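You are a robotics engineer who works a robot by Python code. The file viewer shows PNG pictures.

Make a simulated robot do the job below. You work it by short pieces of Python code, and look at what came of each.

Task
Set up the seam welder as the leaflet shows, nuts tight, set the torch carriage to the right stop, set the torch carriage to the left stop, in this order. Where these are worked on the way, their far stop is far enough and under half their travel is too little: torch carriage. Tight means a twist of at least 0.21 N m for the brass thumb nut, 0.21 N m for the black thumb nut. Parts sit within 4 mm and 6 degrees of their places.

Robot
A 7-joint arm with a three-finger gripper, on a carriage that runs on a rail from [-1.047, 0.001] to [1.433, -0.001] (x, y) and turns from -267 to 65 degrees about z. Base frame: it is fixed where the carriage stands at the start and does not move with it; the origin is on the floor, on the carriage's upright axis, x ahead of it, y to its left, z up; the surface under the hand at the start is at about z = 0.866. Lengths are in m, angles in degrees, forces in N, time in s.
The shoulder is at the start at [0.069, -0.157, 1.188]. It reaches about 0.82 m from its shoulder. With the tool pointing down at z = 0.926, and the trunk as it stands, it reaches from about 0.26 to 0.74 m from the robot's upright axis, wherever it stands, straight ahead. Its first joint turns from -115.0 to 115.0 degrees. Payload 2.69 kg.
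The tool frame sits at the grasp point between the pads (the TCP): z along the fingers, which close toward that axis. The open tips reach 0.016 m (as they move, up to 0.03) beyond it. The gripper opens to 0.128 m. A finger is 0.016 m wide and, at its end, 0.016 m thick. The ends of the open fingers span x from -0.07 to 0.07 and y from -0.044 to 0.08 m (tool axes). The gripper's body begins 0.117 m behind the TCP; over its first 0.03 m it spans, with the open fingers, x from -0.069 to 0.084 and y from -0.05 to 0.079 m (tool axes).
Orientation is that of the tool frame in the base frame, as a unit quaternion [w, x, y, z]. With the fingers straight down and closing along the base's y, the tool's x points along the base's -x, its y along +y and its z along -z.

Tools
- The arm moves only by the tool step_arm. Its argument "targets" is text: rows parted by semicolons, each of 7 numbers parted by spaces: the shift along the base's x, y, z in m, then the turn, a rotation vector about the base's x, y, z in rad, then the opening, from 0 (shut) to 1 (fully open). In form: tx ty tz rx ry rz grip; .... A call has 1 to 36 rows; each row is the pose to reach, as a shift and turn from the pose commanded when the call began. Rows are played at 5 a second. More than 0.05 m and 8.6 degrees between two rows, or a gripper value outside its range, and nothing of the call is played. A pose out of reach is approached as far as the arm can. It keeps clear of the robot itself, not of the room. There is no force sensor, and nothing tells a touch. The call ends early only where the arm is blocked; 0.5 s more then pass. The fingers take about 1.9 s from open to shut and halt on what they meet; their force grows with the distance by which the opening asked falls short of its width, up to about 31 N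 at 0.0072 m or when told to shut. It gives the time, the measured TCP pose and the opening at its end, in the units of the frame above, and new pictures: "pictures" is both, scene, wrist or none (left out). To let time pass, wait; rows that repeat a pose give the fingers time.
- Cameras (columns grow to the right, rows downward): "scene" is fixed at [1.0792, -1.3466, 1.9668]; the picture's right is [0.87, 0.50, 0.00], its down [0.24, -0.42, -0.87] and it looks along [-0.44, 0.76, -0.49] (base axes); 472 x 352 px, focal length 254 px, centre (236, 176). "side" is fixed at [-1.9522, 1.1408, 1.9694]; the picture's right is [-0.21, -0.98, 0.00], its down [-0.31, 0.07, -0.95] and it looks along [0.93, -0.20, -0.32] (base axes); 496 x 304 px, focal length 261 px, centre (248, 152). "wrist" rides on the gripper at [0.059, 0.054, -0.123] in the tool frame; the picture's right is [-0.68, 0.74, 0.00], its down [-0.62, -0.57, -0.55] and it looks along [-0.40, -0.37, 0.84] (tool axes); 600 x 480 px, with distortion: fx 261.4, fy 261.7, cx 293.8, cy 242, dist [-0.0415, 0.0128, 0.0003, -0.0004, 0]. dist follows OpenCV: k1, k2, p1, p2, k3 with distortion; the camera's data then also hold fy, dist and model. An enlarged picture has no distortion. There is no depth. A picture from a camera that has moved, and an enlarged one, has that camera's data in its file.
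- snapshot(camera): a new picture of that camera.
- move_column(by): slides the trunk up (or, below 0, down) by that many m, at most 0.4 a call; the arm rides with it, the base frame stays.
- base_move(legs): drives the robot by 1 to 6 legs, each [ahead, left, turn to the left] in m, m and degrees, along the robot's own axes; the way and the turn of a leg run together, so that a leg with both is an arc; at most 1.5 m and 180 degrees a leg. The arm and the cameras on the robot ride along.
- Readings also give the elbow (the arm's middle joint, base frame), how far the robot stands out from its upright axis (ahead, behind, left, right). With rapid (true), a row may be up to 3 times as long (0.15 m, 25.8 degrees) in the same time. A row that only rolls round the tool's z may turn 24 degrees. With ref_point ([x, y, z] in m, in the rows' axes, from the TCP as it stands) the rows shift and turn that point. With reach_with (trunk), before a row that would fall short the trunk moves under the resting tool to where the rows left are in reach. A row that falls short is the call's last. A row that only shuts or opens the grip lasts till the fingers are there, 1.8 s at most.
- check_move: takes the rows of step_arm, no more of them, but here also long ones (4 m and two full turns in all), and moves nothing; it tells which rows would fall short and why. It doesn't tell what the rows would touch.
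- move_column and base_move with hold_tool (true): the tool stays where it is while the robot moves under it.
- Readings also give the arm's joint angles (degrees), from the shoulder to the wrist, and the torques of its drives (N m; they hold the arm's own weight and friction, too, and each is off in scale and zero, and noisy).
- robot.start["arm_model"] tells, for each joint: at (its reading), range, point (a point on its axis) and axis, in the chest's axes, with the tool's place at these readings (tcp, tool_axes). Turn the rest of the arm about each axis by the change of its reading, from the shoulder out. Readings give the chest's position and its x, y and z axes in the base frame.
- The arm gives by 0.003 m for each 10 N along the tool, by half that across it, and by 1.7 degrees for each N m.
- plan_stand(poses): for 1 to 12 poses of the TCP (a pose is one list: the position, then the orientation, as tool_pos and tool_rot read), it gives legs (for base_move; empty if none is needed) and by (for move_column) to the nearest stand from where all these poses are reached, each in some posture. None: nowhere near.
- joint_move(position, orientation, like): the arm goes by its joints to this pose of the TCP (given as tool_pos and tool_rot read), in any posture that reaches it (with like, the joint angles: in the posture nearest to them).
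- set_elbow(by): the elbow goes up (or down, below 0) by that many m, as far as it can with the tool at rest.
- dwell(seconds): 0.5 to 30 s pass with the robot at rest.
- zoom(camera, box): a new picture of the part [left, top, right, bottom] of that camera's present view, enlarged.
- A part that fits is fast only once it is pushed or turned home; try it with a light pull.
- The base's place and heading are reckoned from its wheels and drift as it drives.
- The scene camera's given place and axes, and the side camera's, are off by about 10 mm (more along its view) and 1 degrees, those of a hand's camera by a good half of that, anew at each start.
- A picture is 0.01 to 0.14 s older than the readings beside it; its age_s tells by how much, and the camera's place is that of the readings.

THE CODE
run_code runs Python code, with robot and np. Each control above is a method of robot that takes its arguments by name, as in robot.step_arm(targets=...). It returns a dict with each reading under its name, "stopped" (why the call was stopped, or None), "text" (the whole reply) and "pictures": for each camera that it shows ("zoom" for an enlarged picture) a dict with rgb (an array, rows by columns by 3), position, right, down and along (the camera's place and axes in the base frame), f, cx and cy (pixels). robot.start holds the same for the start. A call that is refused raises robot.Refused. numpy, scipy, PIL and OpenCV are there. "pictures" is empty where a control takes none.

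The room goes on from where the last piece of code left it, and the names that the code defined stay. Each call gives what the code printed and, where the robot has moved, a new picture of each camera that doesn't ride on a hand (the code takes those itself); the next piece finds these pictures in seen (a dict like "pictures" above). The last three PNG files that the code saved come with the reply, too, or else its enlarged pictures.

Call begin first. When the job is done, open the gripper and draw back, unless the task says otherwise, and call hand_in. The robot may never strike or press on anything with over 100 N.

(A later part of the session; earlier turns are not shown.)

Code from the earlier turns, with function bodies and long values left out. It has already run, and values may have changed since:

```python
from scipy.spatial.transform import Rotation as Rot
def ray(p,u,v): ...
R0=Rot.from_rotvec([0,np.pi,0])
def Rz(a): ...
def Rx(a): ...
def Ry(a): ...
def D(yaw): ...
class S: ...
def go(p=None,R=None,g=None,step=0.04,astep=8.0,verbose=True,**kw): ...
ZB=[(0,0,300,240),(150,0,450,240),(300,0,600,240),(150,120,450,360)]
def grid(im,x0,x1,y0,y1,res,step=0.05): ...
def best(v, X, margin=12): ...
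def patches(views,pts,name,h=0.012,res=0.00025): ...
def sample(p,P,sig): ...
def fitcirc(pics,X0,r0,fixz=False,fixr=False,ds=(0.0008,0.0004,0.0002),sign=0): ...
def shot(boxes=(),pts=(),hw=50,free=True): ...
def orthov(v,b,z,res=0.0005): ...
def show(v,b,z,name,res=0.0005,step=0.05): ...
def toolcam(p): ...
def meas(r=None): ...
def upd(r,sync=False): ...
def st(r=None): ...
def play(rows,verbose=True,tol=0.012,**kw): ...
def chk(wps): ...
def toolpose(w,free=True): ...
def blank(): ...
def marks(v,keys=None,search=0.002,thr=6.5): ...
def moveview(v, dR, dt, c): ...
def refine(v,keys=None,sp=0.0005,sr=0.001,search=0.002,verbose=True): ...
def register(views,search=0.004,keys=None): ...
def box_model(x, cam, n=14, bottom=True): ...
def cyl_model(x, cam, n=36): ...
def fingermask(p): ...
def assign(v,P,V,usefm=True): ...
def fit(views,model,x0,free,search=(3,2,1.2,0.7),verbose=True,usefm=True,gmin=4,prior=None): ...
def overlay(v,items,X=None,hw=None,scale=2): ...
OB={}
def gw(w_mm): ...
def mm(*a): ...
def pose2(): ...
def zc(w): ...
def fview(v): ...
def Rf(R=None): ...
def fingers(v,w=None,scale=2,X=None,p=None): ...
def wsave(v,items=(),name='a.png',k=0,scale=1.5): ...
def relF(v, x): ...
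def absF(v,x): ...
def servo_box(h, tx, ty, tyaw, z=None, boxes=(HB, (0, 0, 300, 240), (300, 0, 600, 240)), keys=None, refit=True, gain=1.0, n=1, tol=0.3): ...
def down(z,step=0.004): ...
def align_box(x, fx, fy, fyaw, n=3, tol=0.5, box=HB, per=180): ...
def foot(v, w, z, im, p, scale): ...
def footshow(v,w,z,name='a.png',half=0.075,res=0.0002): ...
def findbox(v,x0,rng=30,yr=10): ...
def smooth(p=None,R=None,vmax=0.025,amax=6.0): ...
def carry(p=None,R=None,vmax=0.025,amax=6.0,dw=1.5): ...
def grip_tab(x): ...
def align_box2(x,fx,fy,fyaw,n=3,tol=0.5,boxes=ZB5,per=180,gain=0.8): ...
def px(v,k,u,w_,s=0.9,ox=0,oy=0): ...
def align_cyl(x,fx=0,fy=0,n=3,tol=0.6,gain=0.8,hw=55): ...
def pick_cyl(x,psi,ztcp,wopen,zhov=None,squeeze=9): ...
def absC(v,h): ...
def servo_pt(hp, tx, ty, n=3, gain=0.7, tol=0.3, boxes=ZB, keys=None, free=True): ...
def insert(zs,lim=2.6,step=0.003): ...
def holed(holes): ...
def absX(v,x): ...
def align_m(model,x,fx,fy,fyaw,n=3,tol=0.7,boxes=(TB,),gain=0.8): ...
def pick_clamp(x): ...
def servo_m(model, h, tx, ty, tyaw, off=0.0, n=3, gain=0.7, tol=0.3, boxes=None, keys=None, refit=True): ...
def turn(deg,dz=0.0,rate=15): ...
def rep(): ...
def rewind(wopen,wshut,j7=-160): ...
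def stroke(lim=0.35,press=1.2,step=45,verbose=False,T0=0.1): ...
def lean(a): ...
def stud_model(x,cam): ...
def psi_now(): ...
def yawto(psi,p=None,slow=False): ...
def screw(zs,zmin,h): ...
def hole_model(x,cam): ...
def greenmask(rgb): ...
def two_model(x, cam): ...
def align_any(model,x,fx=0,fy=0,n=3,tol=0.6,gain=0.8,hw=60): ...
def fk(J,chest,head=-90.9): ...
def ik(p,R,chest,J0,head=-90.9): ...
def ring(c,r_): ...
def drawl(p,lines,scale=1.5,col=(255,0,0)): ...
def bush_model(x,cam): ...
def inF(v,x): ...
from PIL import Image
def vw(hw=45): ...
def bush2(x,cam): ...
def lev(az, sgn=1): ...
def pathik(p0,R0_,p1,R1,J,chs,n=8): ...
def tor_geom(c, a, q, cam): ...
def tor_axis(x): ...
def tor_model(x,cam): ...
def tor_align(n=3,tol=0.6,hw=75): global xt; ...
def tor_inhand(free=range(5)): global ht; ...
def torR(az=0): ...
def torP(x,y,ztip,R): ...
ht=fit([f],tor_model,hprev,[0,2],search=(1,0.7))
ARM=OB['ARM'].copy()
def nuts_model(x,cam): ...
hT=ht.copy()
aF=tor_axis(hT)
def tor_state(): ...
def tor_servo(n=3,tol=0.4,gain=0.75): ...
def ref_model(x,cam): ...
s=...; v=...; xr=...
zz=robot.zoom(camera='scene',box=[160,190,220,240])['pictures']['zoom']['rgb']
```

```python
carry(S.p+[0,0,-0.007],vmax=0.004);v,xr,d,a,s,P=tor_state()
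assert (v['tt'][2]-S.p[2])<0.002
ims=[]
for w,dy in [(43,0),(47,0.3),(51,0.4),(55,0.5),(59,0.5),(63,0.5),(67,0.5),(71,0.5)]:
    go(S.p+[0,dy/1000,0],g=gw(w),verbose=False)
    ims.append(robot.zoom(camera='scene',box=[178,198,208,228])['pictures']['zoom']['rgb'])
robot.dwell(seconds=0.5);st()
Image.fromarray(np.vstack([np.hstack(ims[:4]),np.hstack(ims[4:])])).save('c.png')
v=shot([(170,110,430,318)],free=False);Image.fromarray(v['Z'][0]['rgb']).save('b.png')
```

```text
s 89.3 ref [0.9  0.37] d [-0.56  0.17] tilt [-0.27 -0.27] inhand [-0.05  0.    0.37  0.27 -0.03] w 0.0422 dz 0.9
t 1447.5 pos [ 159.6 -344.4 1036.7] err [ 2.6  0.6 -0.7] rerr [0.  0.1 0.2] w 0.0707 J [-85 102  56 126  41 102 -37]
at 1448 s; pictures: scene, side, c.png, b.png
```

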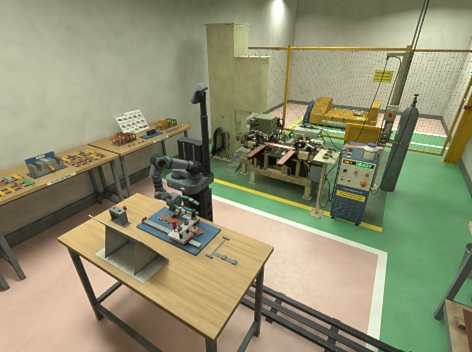

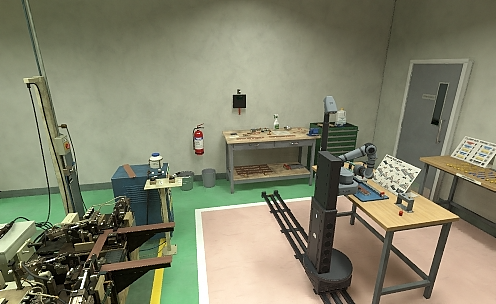

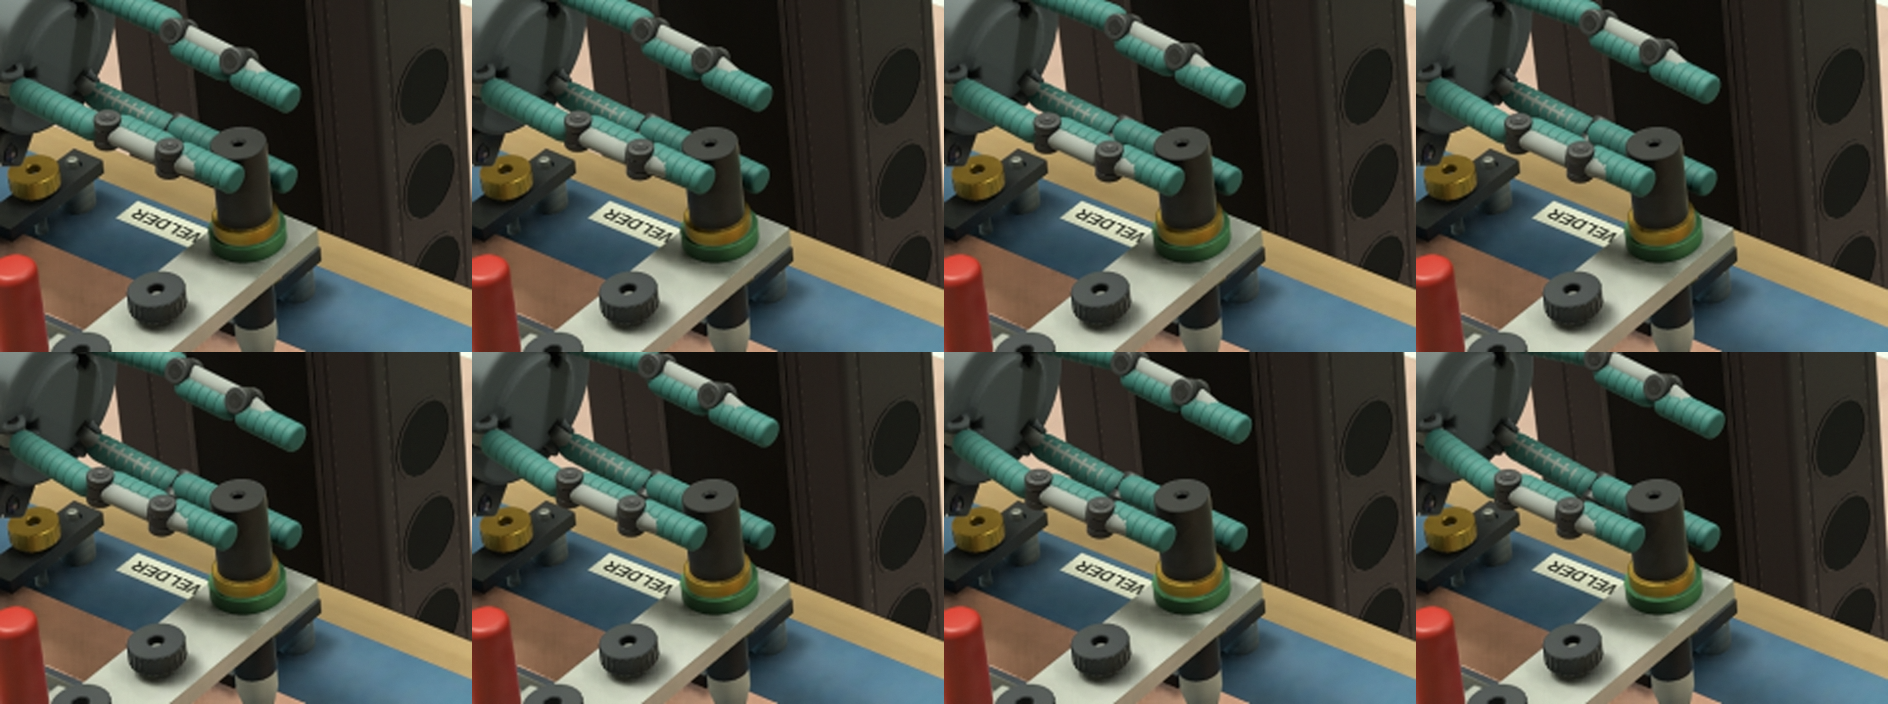

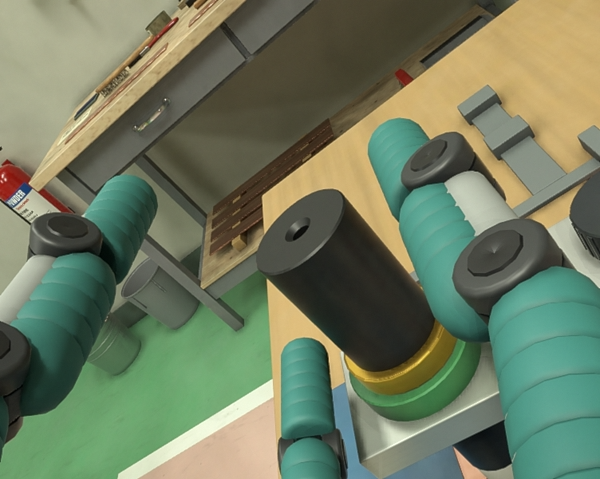

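```python
go(S.p+[0,0,0.006],verbose=False)
go(S.p+[-0.075,0,0.008],step=0.01,verbose=False);go(g=1,verbose=False)
v1=shot(pts=[[0.1726,-0.3546,1.0],[0.1726,-0.3546,0.905]],hw=75)
xT=np.r_[172.6,-355,1041.5,0,-90,ht[5:]]
def torv_model(x,cam):
    a=np.array([np.radians(x[3]),np.radians(x[4]),-1]);return tor_geom(x[:3],a/np.linalg.norm(a),x[5:],cam)
xT[3:5]=0
xT=fit([v1],torv_model,xT,[1,2,4],search=(3,2,1,0.6))
Image.fromarray(np.hstack([wsave(v1,[(torv_model,xT)],None,k,1.4) for k in (0,1)])).save('a.png');Image.fromarray(v1['W']['rgb']).save('b.png');st()
```

```text
[ 172.6  -356.1  1041.78    0.     -0.16   14.61   46.58   17.68   54.33   11.66  115.9     4.05] n 137 med 0.17
t 1451.8 pos [  84.2 -345.5 1051.1] err [ 2.3 -0.5 -0.3] rerr [-0.   0.2  0.1] w 0.1281 J [-76 107  53 126  25 103 -35]
at 1452 s; pictures: scene, side, a.png, b.png
```

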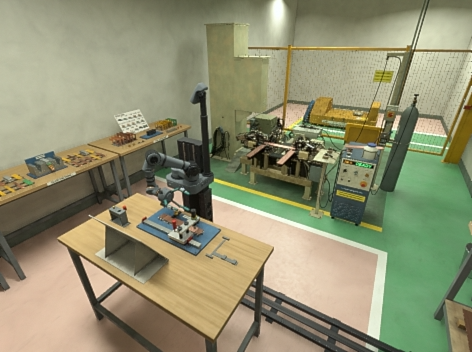

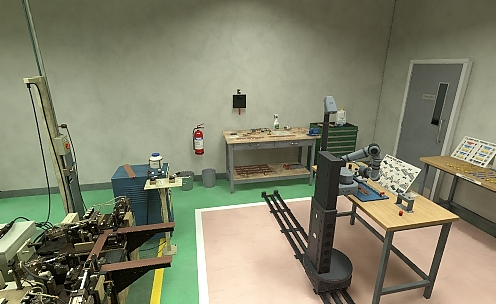

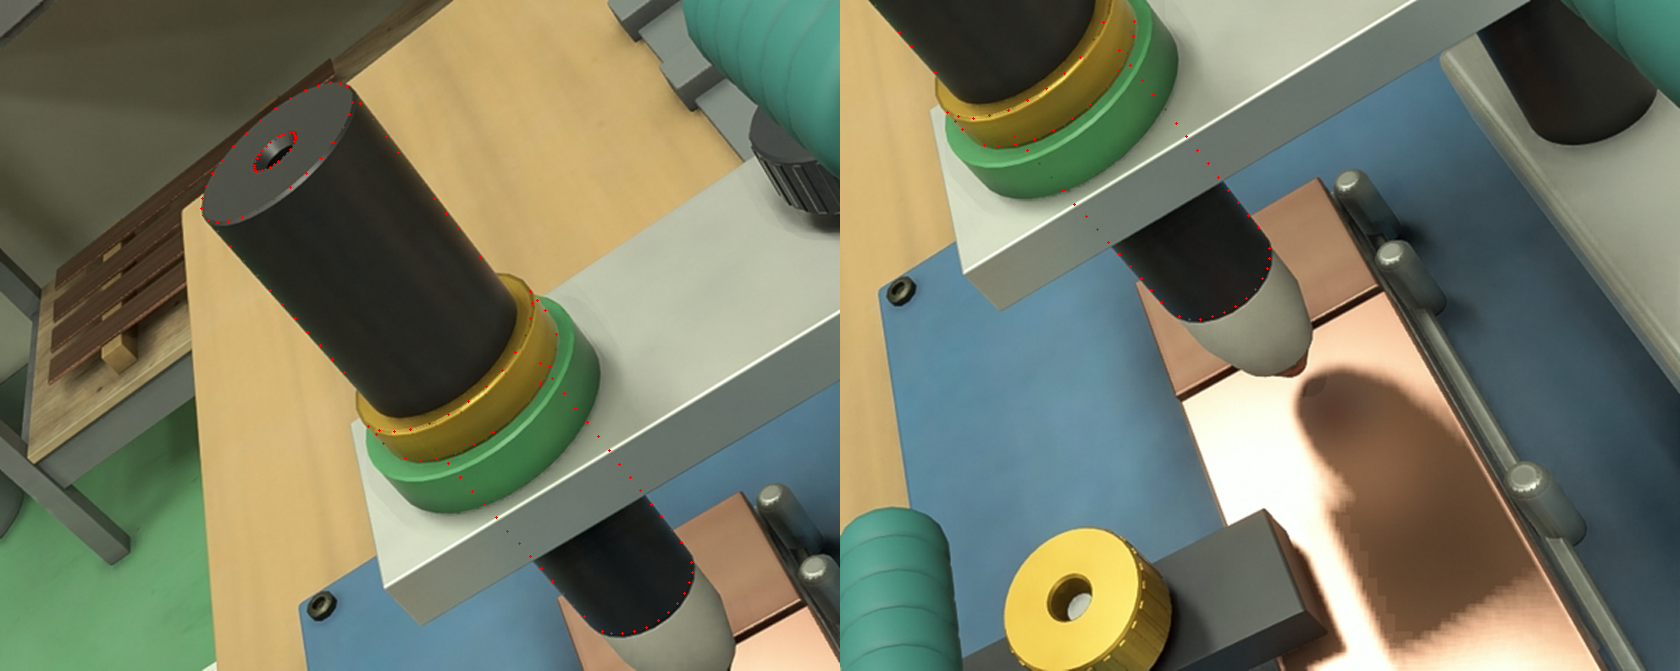

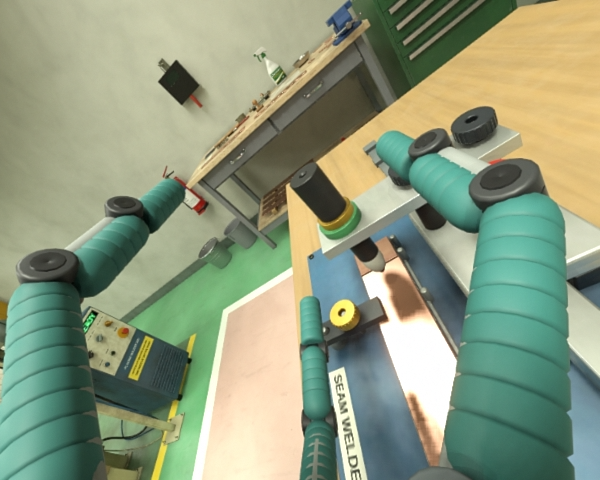

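```python
go(mm(40,-360,1150),verbose=False)
go(mm(-20,-380,1170),Ry(-45)*D(180),verbose=False);go(mm(-20,-400,1170),D(180))
yawto(-90,mm(60,-380,1150));st()
HV=[];TT=np.array([0.1726,-0.355,1.0415])
def tvw(hw=30):
    v=shot([ZB[0],(0,0,300,240),(300,0,600,240)],pts=[TT],hw=hw);v['Z']=[v['Z'][-1]]+v['Z'][:-1];refine(v);return v
for p,psi in [((172,-355,1125),-90),((172,-355,1125),-180),((172,-355,1125),0)]:
    yawto(psi,mm(*p));st();HV.append(tvw())
xh=fit(HV,cyl_model,np.array([172.6,-355.2,1041.6,14.6,40,4.05,0,0]),[0,1,2,3,5],search=(2,1,0.6))
Image.fromarray(np.hstack([wsave(v,[(cyl_model,xh)],None,0,1.0) for v in HV])).save('a.png')
```

```text
t 1456.3 pos [ -18.3 -400.  1170.2] err [ 1.7 -0.   0.2] rerr [ 0.1  0.  -0.1] w 0.1281 J [-78  74   7  90 -31 101  63]
t 1459.2 pos [  62.4 -378.9 1150.2] err [2.4 1.1 0.2] rerr [0.  0.  0.1] w 0.1281 J [-82  63   9  93 -28  94 -10]
t 1460.4 pos [ 173.8 -355.9 1125.1] err [ 1.8 -0.9  0.1] rerr [0.2 0.2 0.1] w 0.1281 J [-89  52  18  86 -27  91   8]
 refine n 3 dt [-1.41 -0.48  0.3 ] dr [-0.03  0.05 -0.04] rms 0.023
t 1463.2 pos [ 175.  -356.1 1126.1] err [ 3.  -1.1  1.1] rerr [ 0.1  0.  -0.3] w 0.1281 J [-99  65  23  78 -28  95  95]
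 refine n 4 dt [-1.43 -0.17  0.29] dr [0.01 0.01 0.  ] rms 0.059
t 1468.9 pos [ 175.4 -355.6 1126. ] err [ 3.4 -0.6  1. ] rerr [-0.1 -0.   0.3] w 0.1281 J [-76  36  13  93 -26  88 -76]
 refine n 2 dt [-0.98  0.06 -0.12] dr [ 0.    0.04 -0.02] rms 0.024
[ 171.92 -356.32 1041.91   14.89   40.      4.27    0.      0.  ] n 286 med 0.09
at 1469 s; pictures: scene, side, a.png
```

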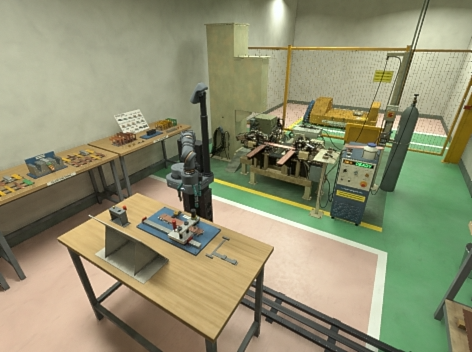

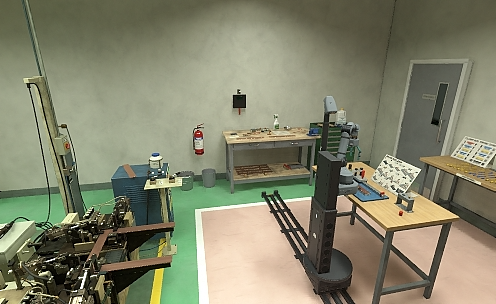

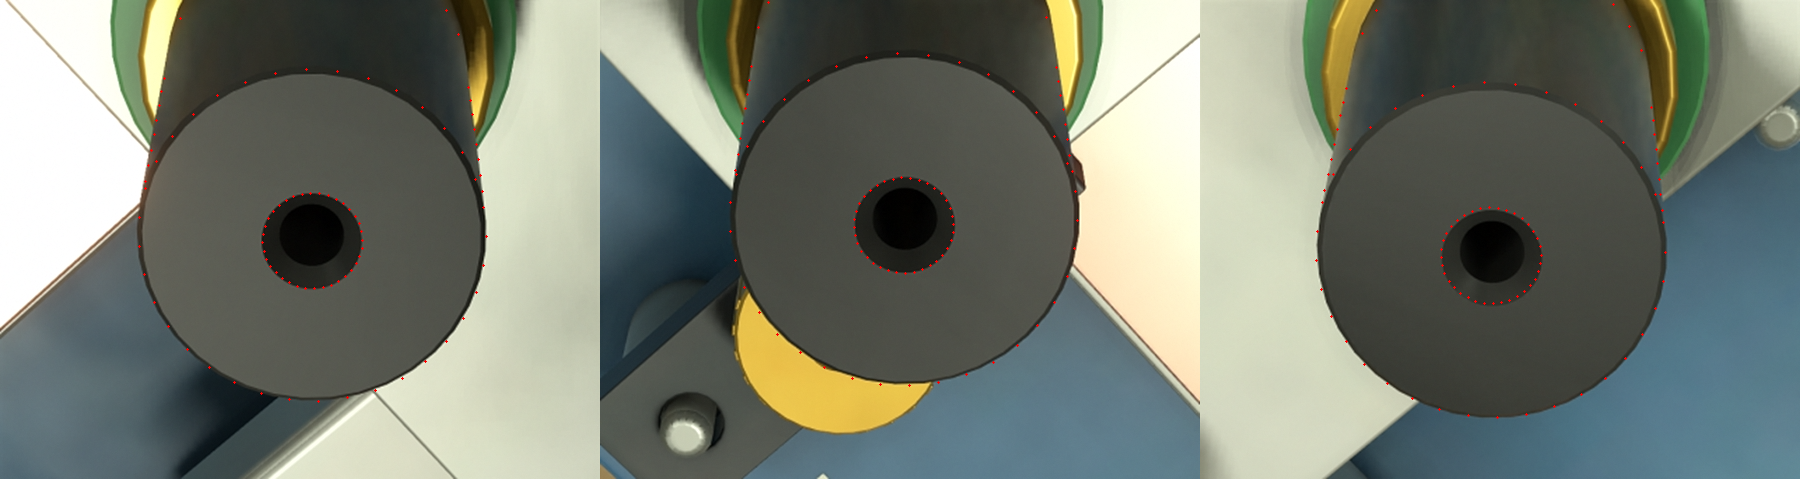

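```python
OB['TH']=xh.copy();print(OB['elec'],OB['cap'])
yawto(-90,mm(0,-400,1150))
go(mm(-300,-400,1100),verbose=False)
EP=np.array([-0.39965,-0.5295,0.965]);EV=[]
go(mm(-330,-380,1030),Rx(-25)*D(-90),verbose=False);st()
v=shot(pts=[EP,EP-[0,0,0.045]],hw=45);EV.append(v)
go(mm(-400,-500,1060),D(-90),verbose=False)
for psi in (-90,-180):
    yawto(psi,mm(-400,-529.5,1025));st();EV.append(shot(pts=[EP],hw=35))
xe=np.array([-399.65,-529.5,972.2,5.75,17.7,0,0,0])
xe=fit(EV,cyl_model,xe,[0,1,2,3,4],search=(3,2,1,0.6))
Image.fromarray(np.vstack([np.hstack([wsave(EV[0],[(cyl_model,xe)],None,k,1.0) for k in (0,1)]),np.hstack([wsave(v,[(cyl_model,xe)],None,0,1.0) for v in EV[1:]])])).save('a.png')
```

```text
[-399.6476 -529.4636  972.2107    5.7721   17.7041    0.        0.        0.    ] [-461.9652 -415.0924  881.4838   12.8167   30.537     0.        0.        0.    ]
t 1475.3 pos [-328.6 -379.  1030.9] err [1.4 1.  0.9] rerr [-0.1 -0.1  0.1] w 0.1281 J [ -47  116   11  129   28   44 -113]
t 1477.5 pos [-397.4 -528.2 1026.2] err [2.6 1.3 1.2] rerr [ 0.1  0.1 -0. ] w 0.1281 J [-23  62  36  81 -21  75 -60]
t 1480.3 pos [-398.1 -529.5 1026.1] err [ 1.9 -0.   1.1] rerr [ 0.1  0.  -0.1] w 0.1281 J [-30  69  39  74 -23  80  27]
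[-397.64 -528.81  973.83    4.64   19.04    0.      0.      0.  ] n 145 med 0.10
at 1480 s; pictures: scene, side, a.png
```

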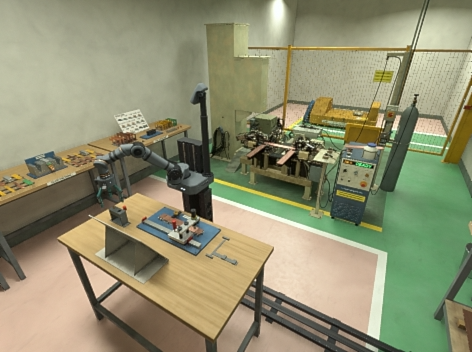

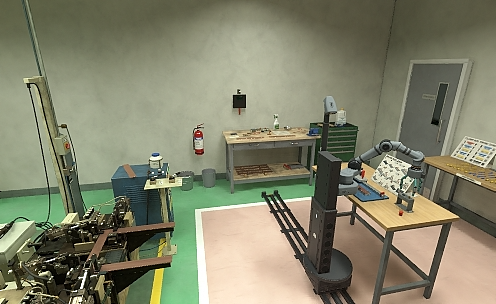

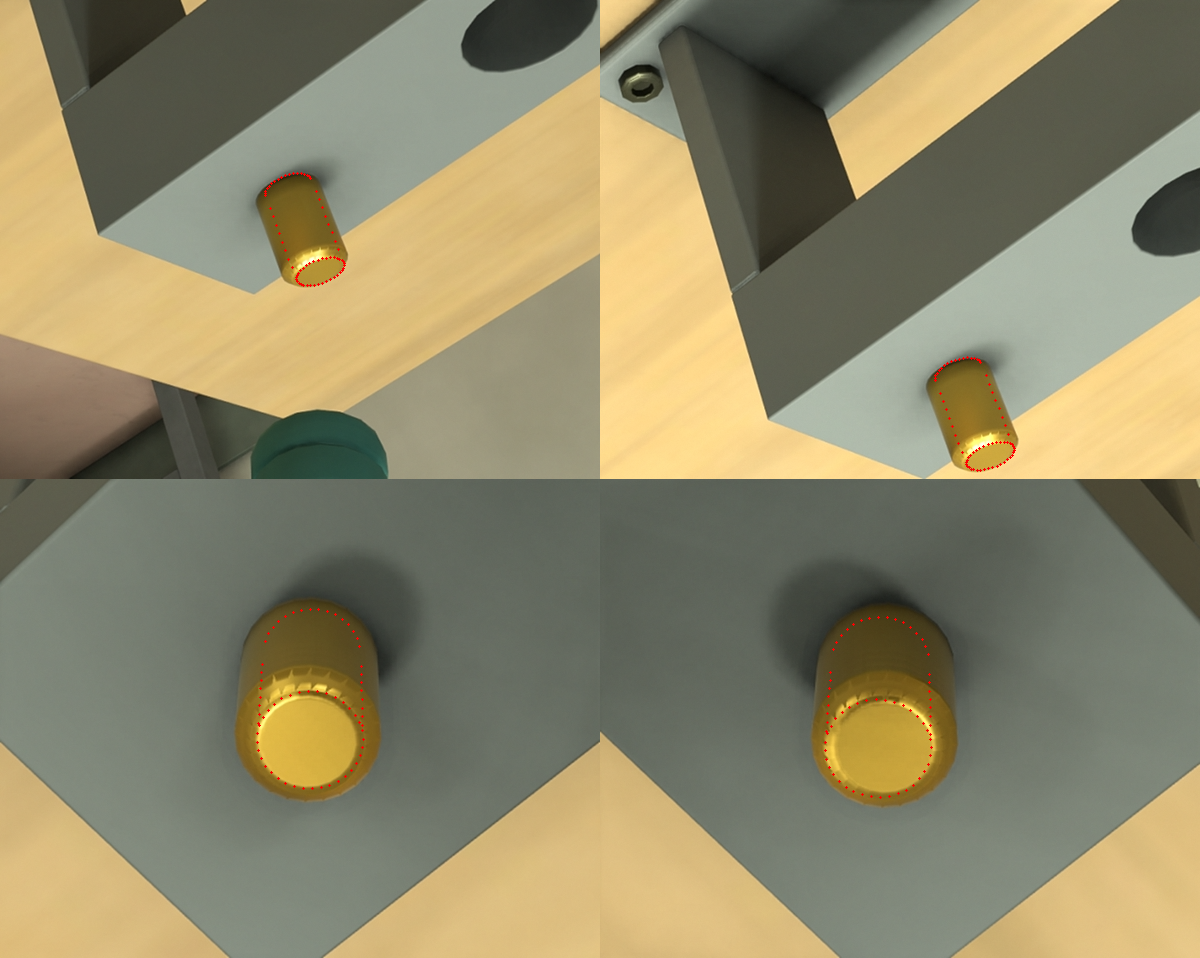

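```python
def el_model(x,cam):
    # x: top centre, r, H, rflat, tx, ty
    R=Ry(x[7])*Rx(x[6]);c=x[:3]+R.apply([0,0,-2.0])
    P,T,V=cyl_model(np.r_[c,x[3],x[4]-2,0,x[6:8]],cam);d=(P[:36]*1000-c)@(cam*1000-c);V[:36]=False
    P2,T2,V2=cyl_model(np.r_[x[:3],x[5],1,0,x[6:8]],cam)
    return np.r_[P,P2[:36]],np.r_[T,T2[:36]],np.r_[V,V2[:36]]
xe=np.array([-397.64,-528.8,973.8,6.3,19,4.4,0,0])
xe=fit(EV,el_model,xe,[0,1,2,3,4,5],search=(1,0.6,0.4))
yawto(-90,mm(xe[0]-2,xe[1],1025));go(g=gw(26),verbose=False)
def el_align(n=3,tol=0.4):
    global xe
    for it in range(n):
        v=shot(pts=[xe[:3]/1000],hw=45,free=False);xe=fit([v],el_model,xe,[0,1],search=(2,1,0.5),verbose=False)
        d=xe[:3]-v['tt']*1000;d[2]=0;print(np.round(xe[:2],2),'d',np.round(d[:2],2),'z %.1f'%(v['tt'][2]*1000))
        if np.linalg.norm(d)<tol: break
        go(S.p+d*0.7/1000,verbose=False)
    return v
down(1010,0.008);v=el_align()
wsave(v,[(el_model,xe)],'a.png',0,1.5)
```

```text
[-398.18 -528.89  973.78    6.43   18.02    4.61    0.      0.  ] n 194 med 0.04
cmd z 1010.0 tcp [-398.2 -528.4 1010.8] dz 0.8 tq [-14.86, -4.37] w 0.0263
[-397.26 -529.  ] d [ 0.96 -0.62] z 1010.8
[-397.61 -528.53] d [ 0.13 -0.06] z 1011.3
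at 1486 s; pictures: scene, side, a.png
```

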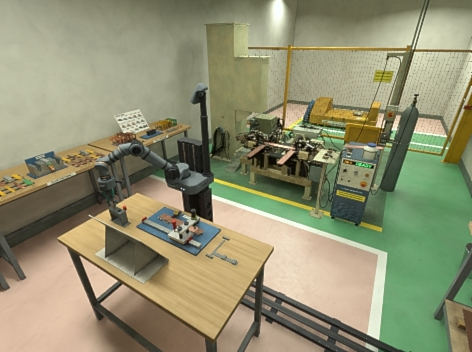

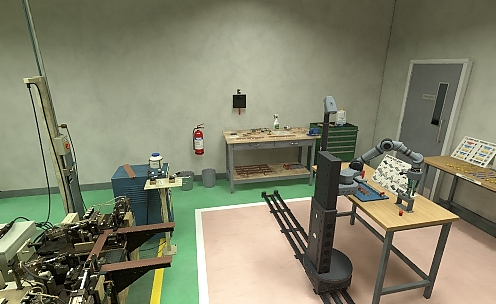

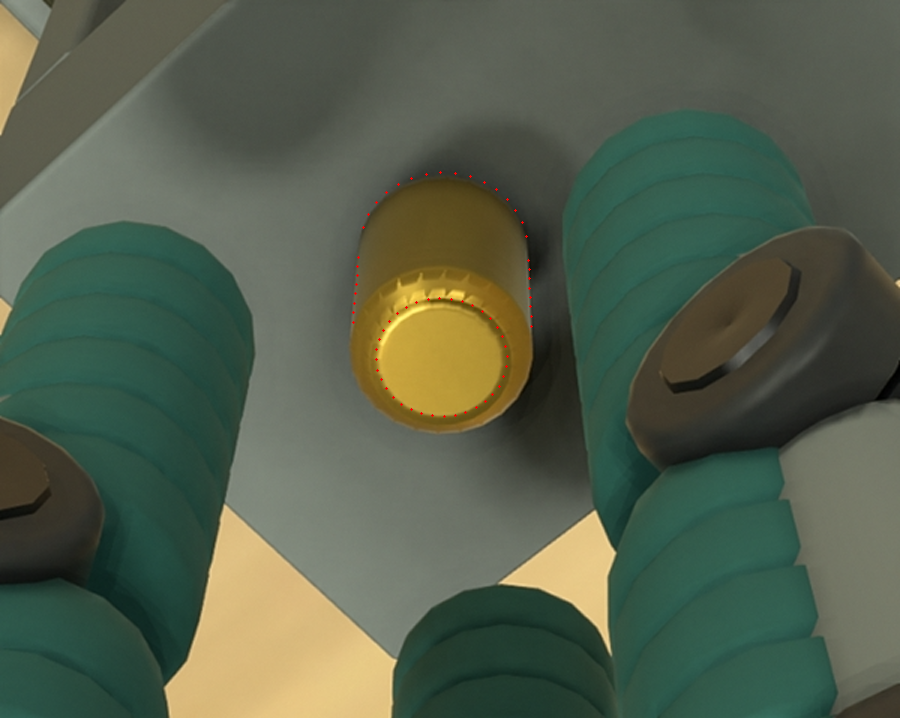

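```python
down(995,0.005);down(986.3,0.003);v=el_align(2)
go(g=gw(17),verbose=False);go(g=gw(8.3));go(g=gw(8.3))
EB=(235,130,345,218)
v=shot([EB],free=False);he=xe.copy();he[:3]=[0,0,xe[2]-v['tt'][2]*1000];print(he)
i1=wsave(fview(v),[(el_model,he)],None,0,1.2)
carry(S.p+[0,0,0.008],vmax=0.005)
v=shot([EB],free=False);i2=wsave(fview(v),[(el_model,he)],None,0,1.2)
Image.fromarray(np.hstack([i1,i2])).save('a.png');st()
```

```text
cmd z 995.0 tcp [-398.5 -528.9  996. ] dz 1.0 tq [-15.61, -4.38] w 0.0263
cmd z 986.3 tcp [-397.1 -528.   987.2] dz 0.9 tq [-15.49, -3.97] w 0.0263
[-397.19 -528.09] d [-0.12 -0.1 ] z 987.2
t 1489.1 pos [-395.6 -527.9  986.2] err [ 3.9  1.4 -0.1] rerr [0.  0.  0.2] w 0.0127 J [-25  64  39  84 -18  67 -58]
t 1489.4 pos [-395.6 -527.9  986.2] err [ 3.9  1.4 -0.1] rerr [0.  0.  0.2] w 0.0127 J [-25  64  39  84 -18  67 -58]
[  0.       0.     -13.2845   6.4301  18.0234   4.6137   0.       0.    ]
t 1490.5 pos [-399.  -529.4  995.3] err [ 0.5 -0.1  1. ] rerr [-0.1  0.1  0.2] w 0.0127 J [-24  63  38  84 -19  68 -59]
at 1490 s; pictures: scene, side, a.png
```

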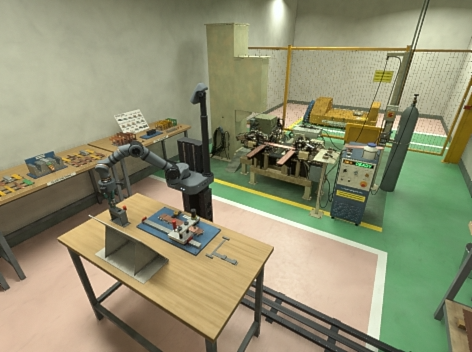

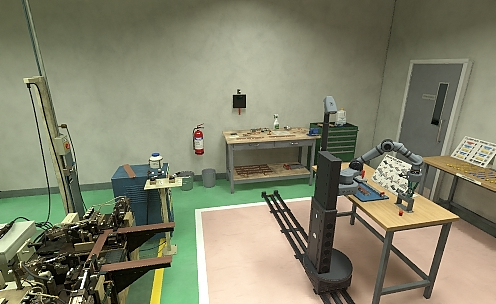

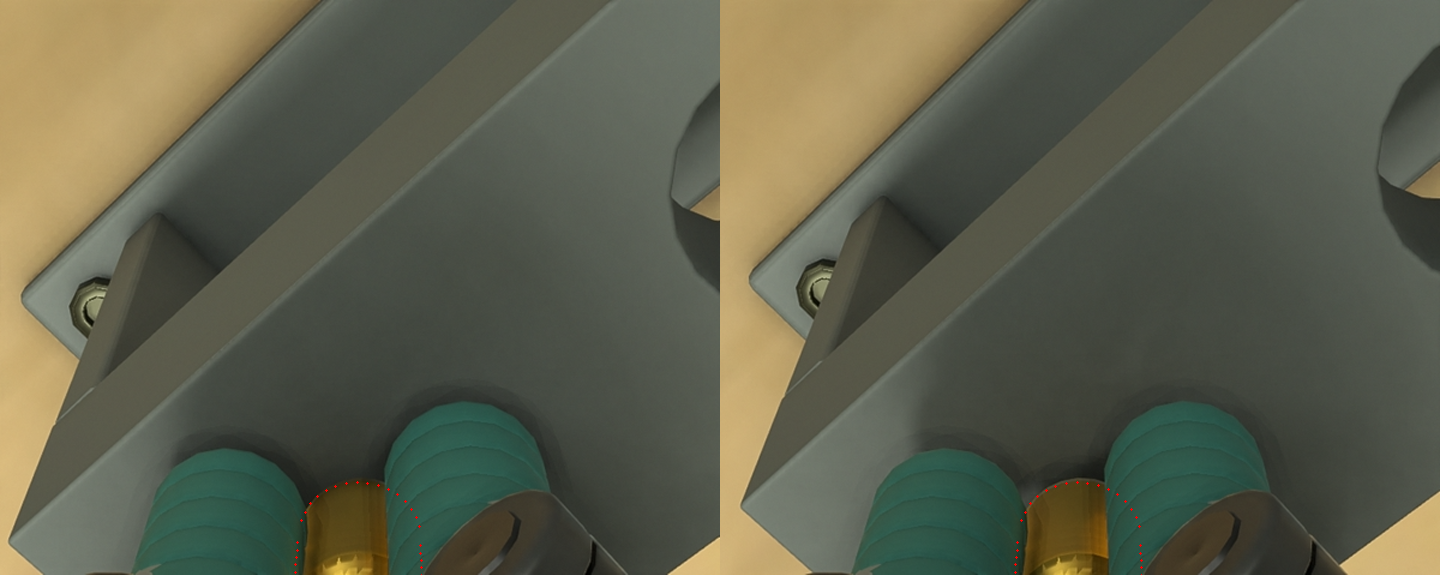

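```python
EB=(250,160,340,232);ims=[]
for dz,dx in ((12,1.0),(15,0),(20,0),(25,0)):
    carry(S.p+[dx/1000,0,dz/1000],vmax=0.008)
    v=shot([EB],free=False);print(np.round(v['tt']*1000,1));ims.append(wsave(fview(v),[(el_model,he)],None,0,1.0))
Image.fromarray(np.vstack([np.hstack(ims[:2]),np.hstack(ims[2:])])).save('a.png');st()
zz=robot.zoom(camera='scene',box=[100,185,140,215])['pictures']['zoom']['rgb'];Image.fromarray(zz).resize((944,704),Image.BICUBIC).save('c.png')
zz=robot.zoom(camera='side',box=[388,180,428,210])['pictures']['zoom']['rgb'];Image.fromarray(zz).resize((992,608),Image.BICUBIC).save('b.png')
```

```text
[-396.8 -527.9 1006.2]
[-396.2 -528.2 1020.5]
[-396.5 -528.7 1040.6]
[-395.5 -528.3 1066.6]
t 1495.4 pos [-395.9 -528.4 1066.9] err [2.6 0.9 0.6] rerr [0.  0.  0.1] w 0.0127 J [-19  56  31  79 -24  83 -62]
at 1495 s; pictures: scene, side, a.png, c.png, b.png
```

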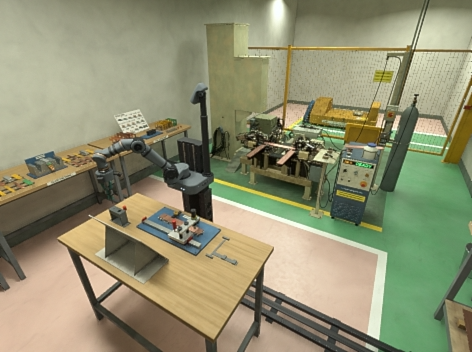

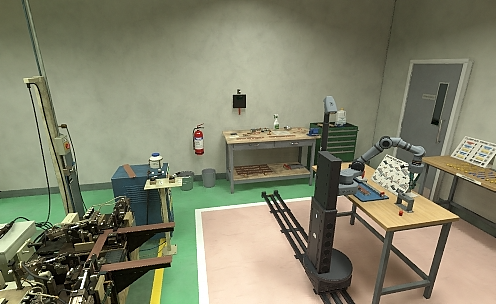

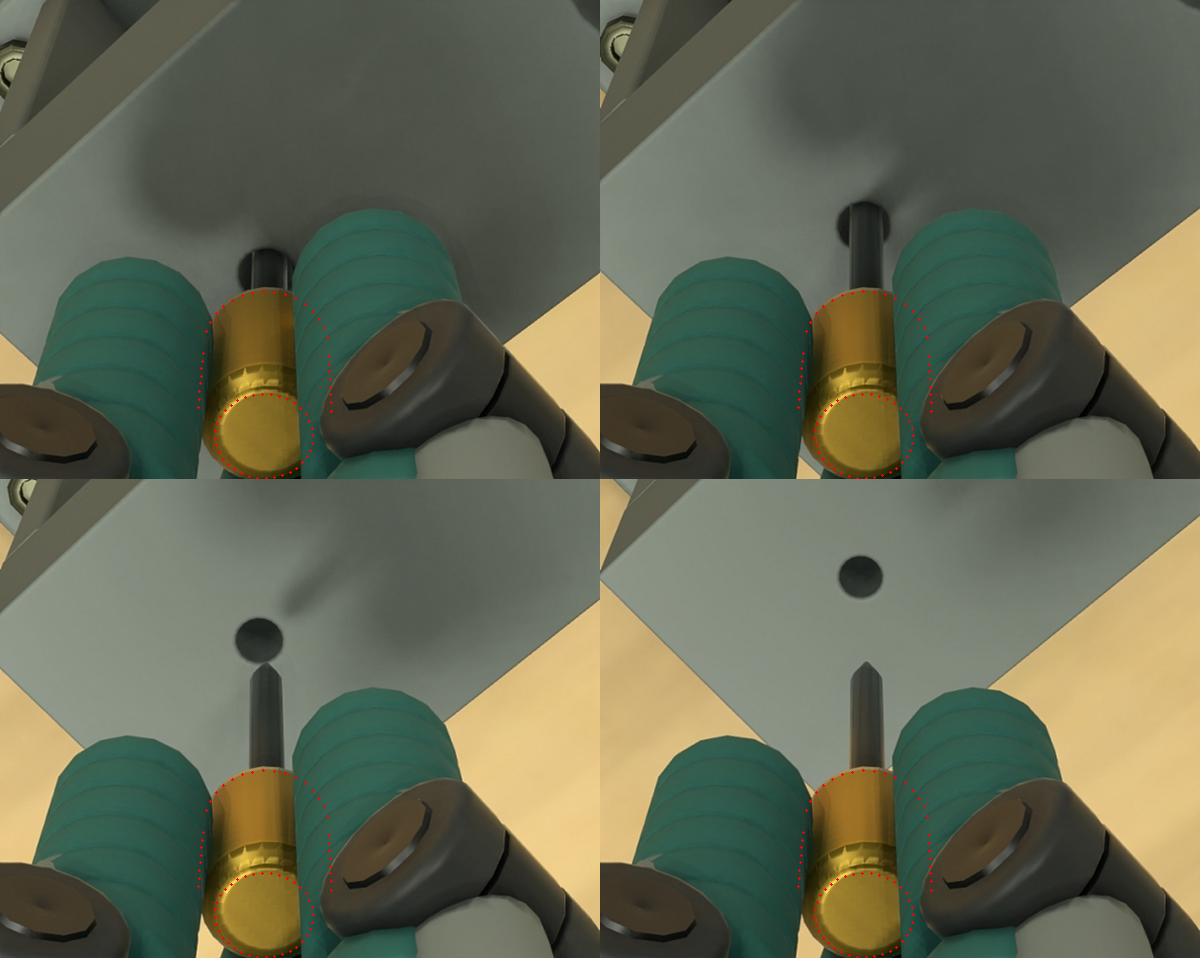

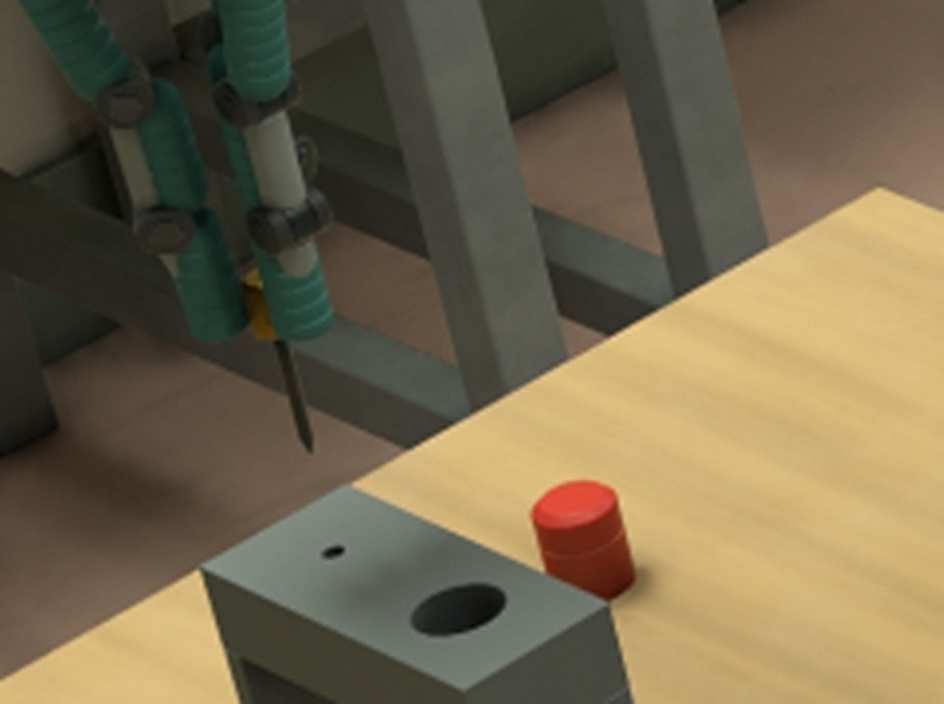

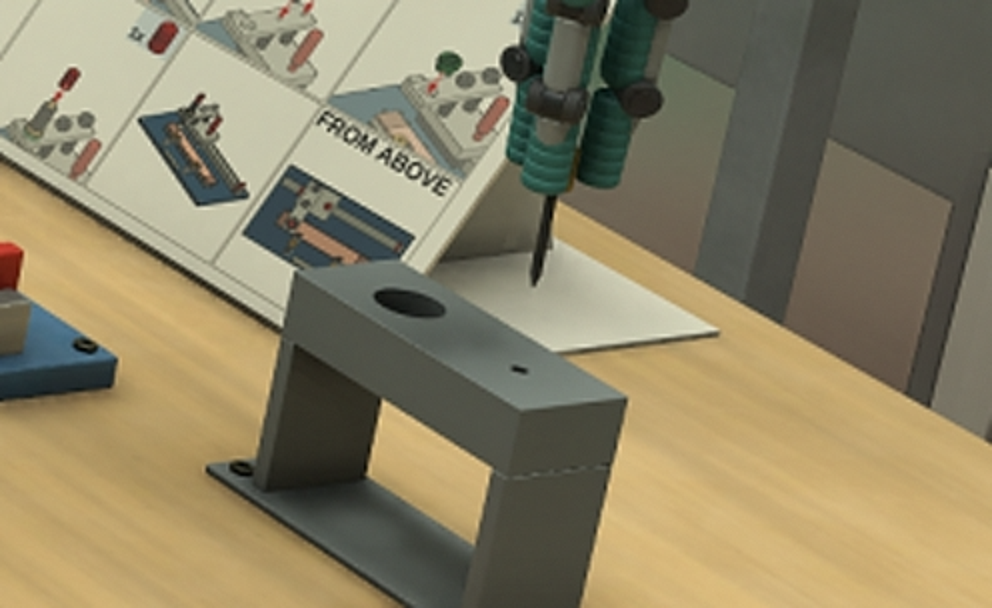

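```python
f=fview(v);o,d=ray(f['Z'][0],266.3,180.5);o=o*1000
t=-(o[:2]@d[:2])/(d[:2]@d[:2]);tipE=o+t*d;print('tip',tipE)
carry(mm(-380,-500,1150),vmax=0.03)
carry(mm(-100,-420,1150),vmax=0.04);carry(mm(169.5,-356,1140),vmax=0.04);st()
v=shot([EB,(0,0,300,240),(300,0,600,240),ZB[0]],free=False)
x_=fit([v],cyl_model,OB['TH'].copy(),[0,1],search=(3,2,1,0.6))
print(absC(v,tipE))
wsave(v,[(cyl_model,x_)],'a.png',0,1.6)
```

```text
tip [ -0.3303  -0.3458 -76.632 ]
t 1502.7 pos [ 172.  -355.5 1140.4] err [2.5 0.5 0.4] rerr [-0.2 -0.   0.3] w 0.0127 J [-80  41  14  88 -28  93  10]
[ 172.04 -355.85 1041.91   14.89   40.      4.27    0.      0.  ] n 95 med 0.05
[ 171.4162 -355.202  1063.8501]
at 1503 s; pictures: scene, side, a.png
```

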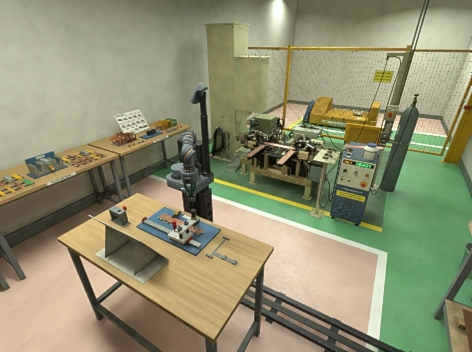

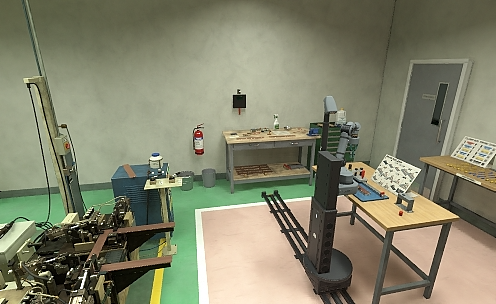

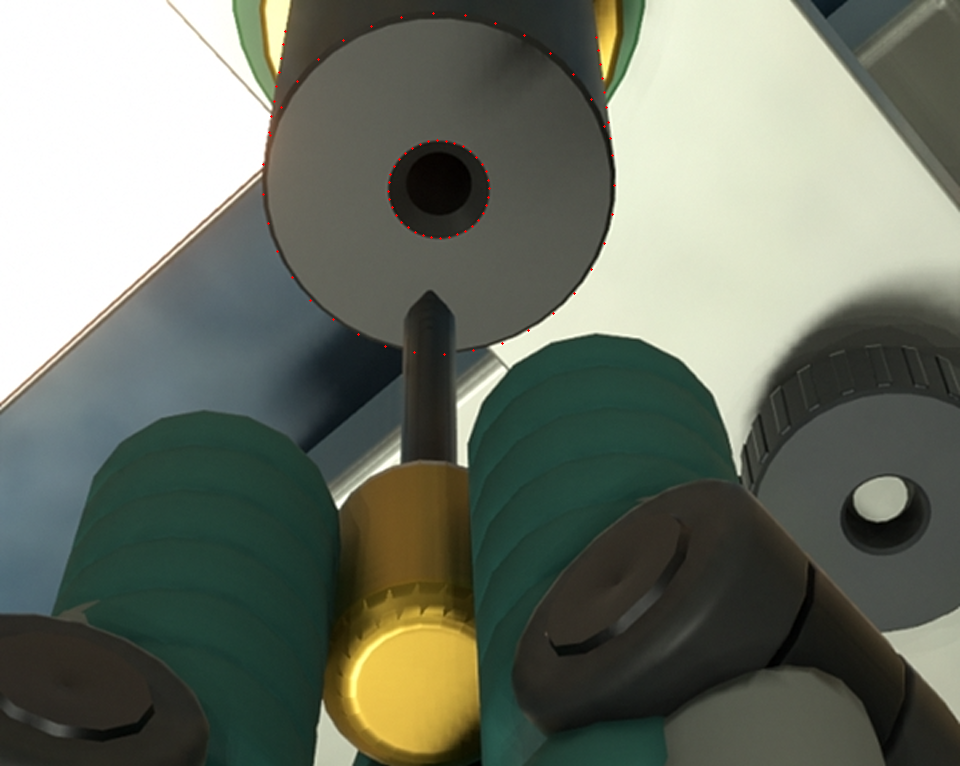

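```python
def el_state(hp):
    global xh
    v=shot([EB],free=False);xh=fit([v],cyl_model,xh,[0,1],search=(2,1,0.6),verbose=False);a=absC(v,hp);d=xh[:3]-a
    print('d',np.round(d,2),'dz %.1f'%((v['tt'][2]-S.p[2])*1000),'w',S.last['gripper_width']);return v,d
ims=[]
carry(S.p+[0.0004,-0.0005,-0.017],vmax=0.008)
for i in range(3):
    v,d=el_state(tipE)
    if np.linalg.norm(d[:2])<0.6: break
    carry(S.p+np.r_[d[:2]*0.6,-0.5]/1000)
ims.append(wsave(v,[(cyl_model,xh)],None,0,1.0))
if np.linalg.norm(d[:2])<1.3:
    for dz in (d[2]-3,-4,-6):
        carry(S.p+[0,0,dz/1000],vmax=0.004);v,d=el_state(tipE);ims.append(wsave(v,[(cyl_model,xh)],None,0,1.0))
        if (v['tt'][2]-S.p[2])>0.0025: break
while len(ims)<4: ims.append(ims[0]*0)
Image.fromarray(np.vstack([np.hstack(ims[:2]),np.hstack(ims[2:])])).save('a.png')
```

```text
d [ 1.22  0.01 -5.16] dz 0.7 w 0.0127
d [ 0.77 -0.3  -4.51] dz 0.6 w 0.0127
d [-0.06  0.42 -3.32] dz -0.1 w 0.0127
d [-0.01  0.73  2.17] dz 0.7 w 0.0127
d [ 0.36 -0.61  6.  ] dz 0.9 w 0.0127
d [ 0.09 -0.19 12.98] dz -0.1 w 0.0127
at 1507 s; pictures: scene, side, a.png
```

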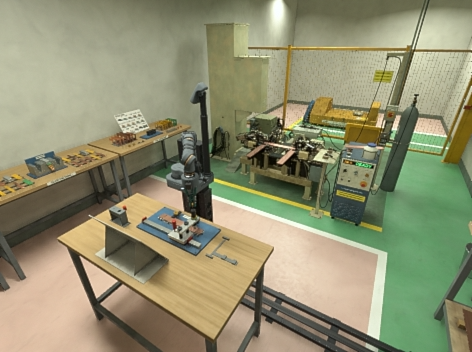

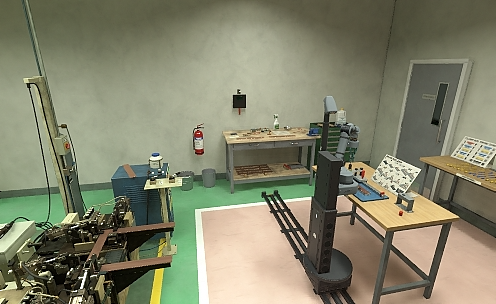

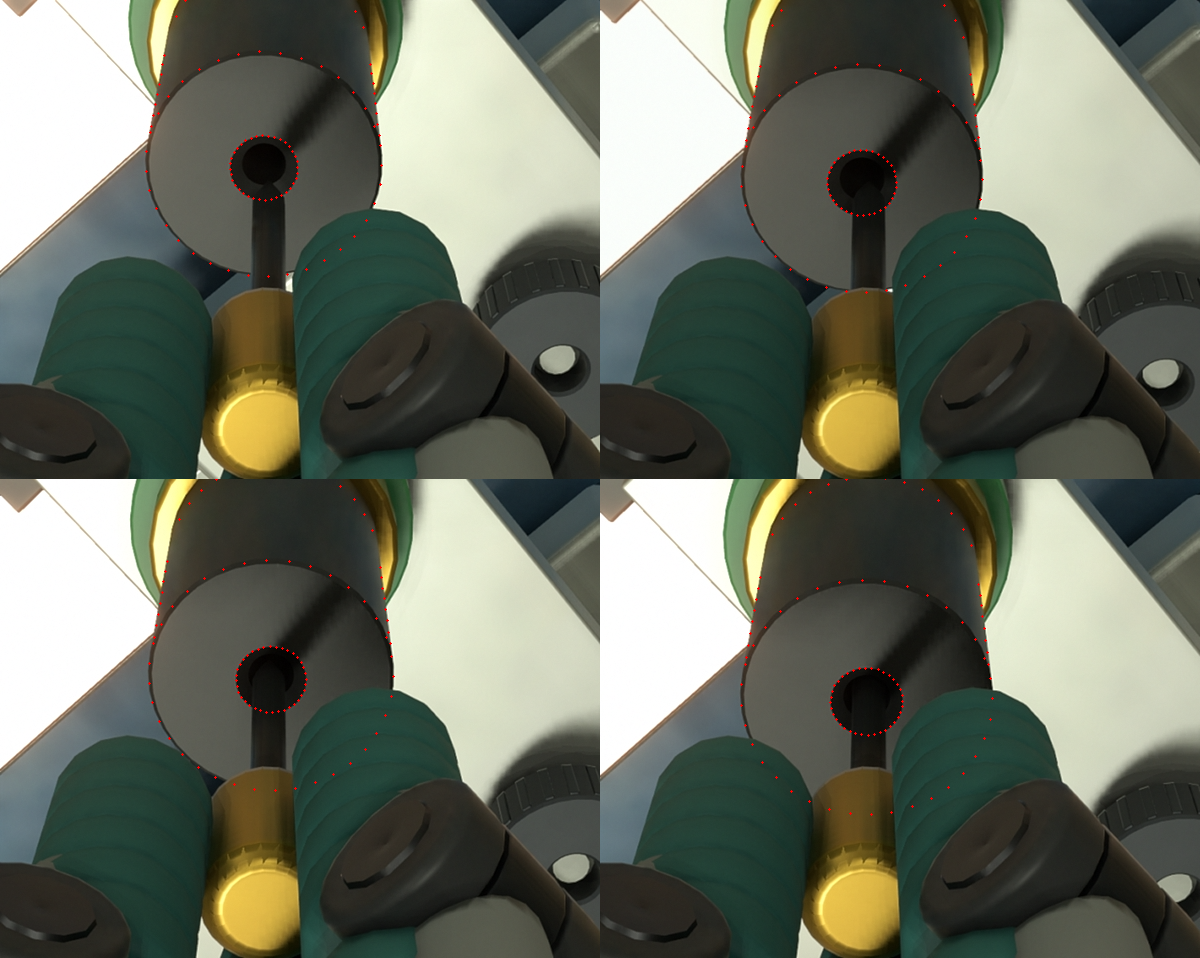

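```python
ok=True
for zt in (1098,1090,1082,1077,1074.3):
    carry(np.r_[S.p[:2],zt/1000],vmax=0.004);R_,t_=pose2();dz=t_[2]*1000-zt;print(zt,np.round(t_*1000,1),'dz %.1f'%dz,S.last['joint torques'][2:4])
    if dz>2.3: ok=False;break
v=shot([EB],free=False);i1=wsave(fview(v),[(el_model,he)],None,0,1.0)
if ok:
    go(g=gw(24));go(S.p+[0,0,0.035],step=0.008,verbose=False);go(g=gw(70),verbose=False)
    v=shot(pts=[[0.172,-0.356,1.05]],hw=35,free=False)
    xh=fit([v],cyl_model,xh,[0,1],search=(2,1,0.6))
    xe=fit([v],el_model,np.r_[xh[:2],1060.7,xe[3:]],[0,1],search=(2,1,0.6))
    i2=wsave(v,[(el_model,xe),(cyl_model,xh)],None,0,1.0)
    Image.fromarray(np.hstack([i1,i2])).save('a.png')
else: Image.fromarray(i1).save('a.png')
zz=robot.zoom(camera='scene',box=[172,190,212,220])['pictures']['zoom']['rgb'];Image.fromarray(zz).resize((944,704),Image.BICUBIC).save('c.png')
```

```text
1098 [ 172.6 -356.4 1098. ] dz -0.0 [-11.35, -4.59]
1090 [ 173.  -356.  1089.9] dz -0.1 [-11.91, -4.75]
1082 [ 172.5 -356.6 1083.3] dz 1.3 [-11.61, -4.63]
1077 [ 173.4 -355.8 1077.6] dz 0.6 [-11.98, -4.54]
1074.3 [ 173.5 -356.2 1074.4] dz 0.1 [-12.14, -4.58]
t 1512.8 pos [ 173.6 -356.8 1075. ] err [ 2.5 -0.2  0.7] rerr [-0.1 -0.1  0.2] w 0.0238 J [-83  45  18  99 -21  75  16]
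[ 172.63 -355.44 1041.91   14.89   40.      4.27    0.      0.  ] n 70 med 0.11
[ 173.16 -355.56 1060.7     6.43   18.02    4.61    0.      0.  ] n 68 med 0.08
at 1515 s; pictures: scene, side, a.png, c.png
```

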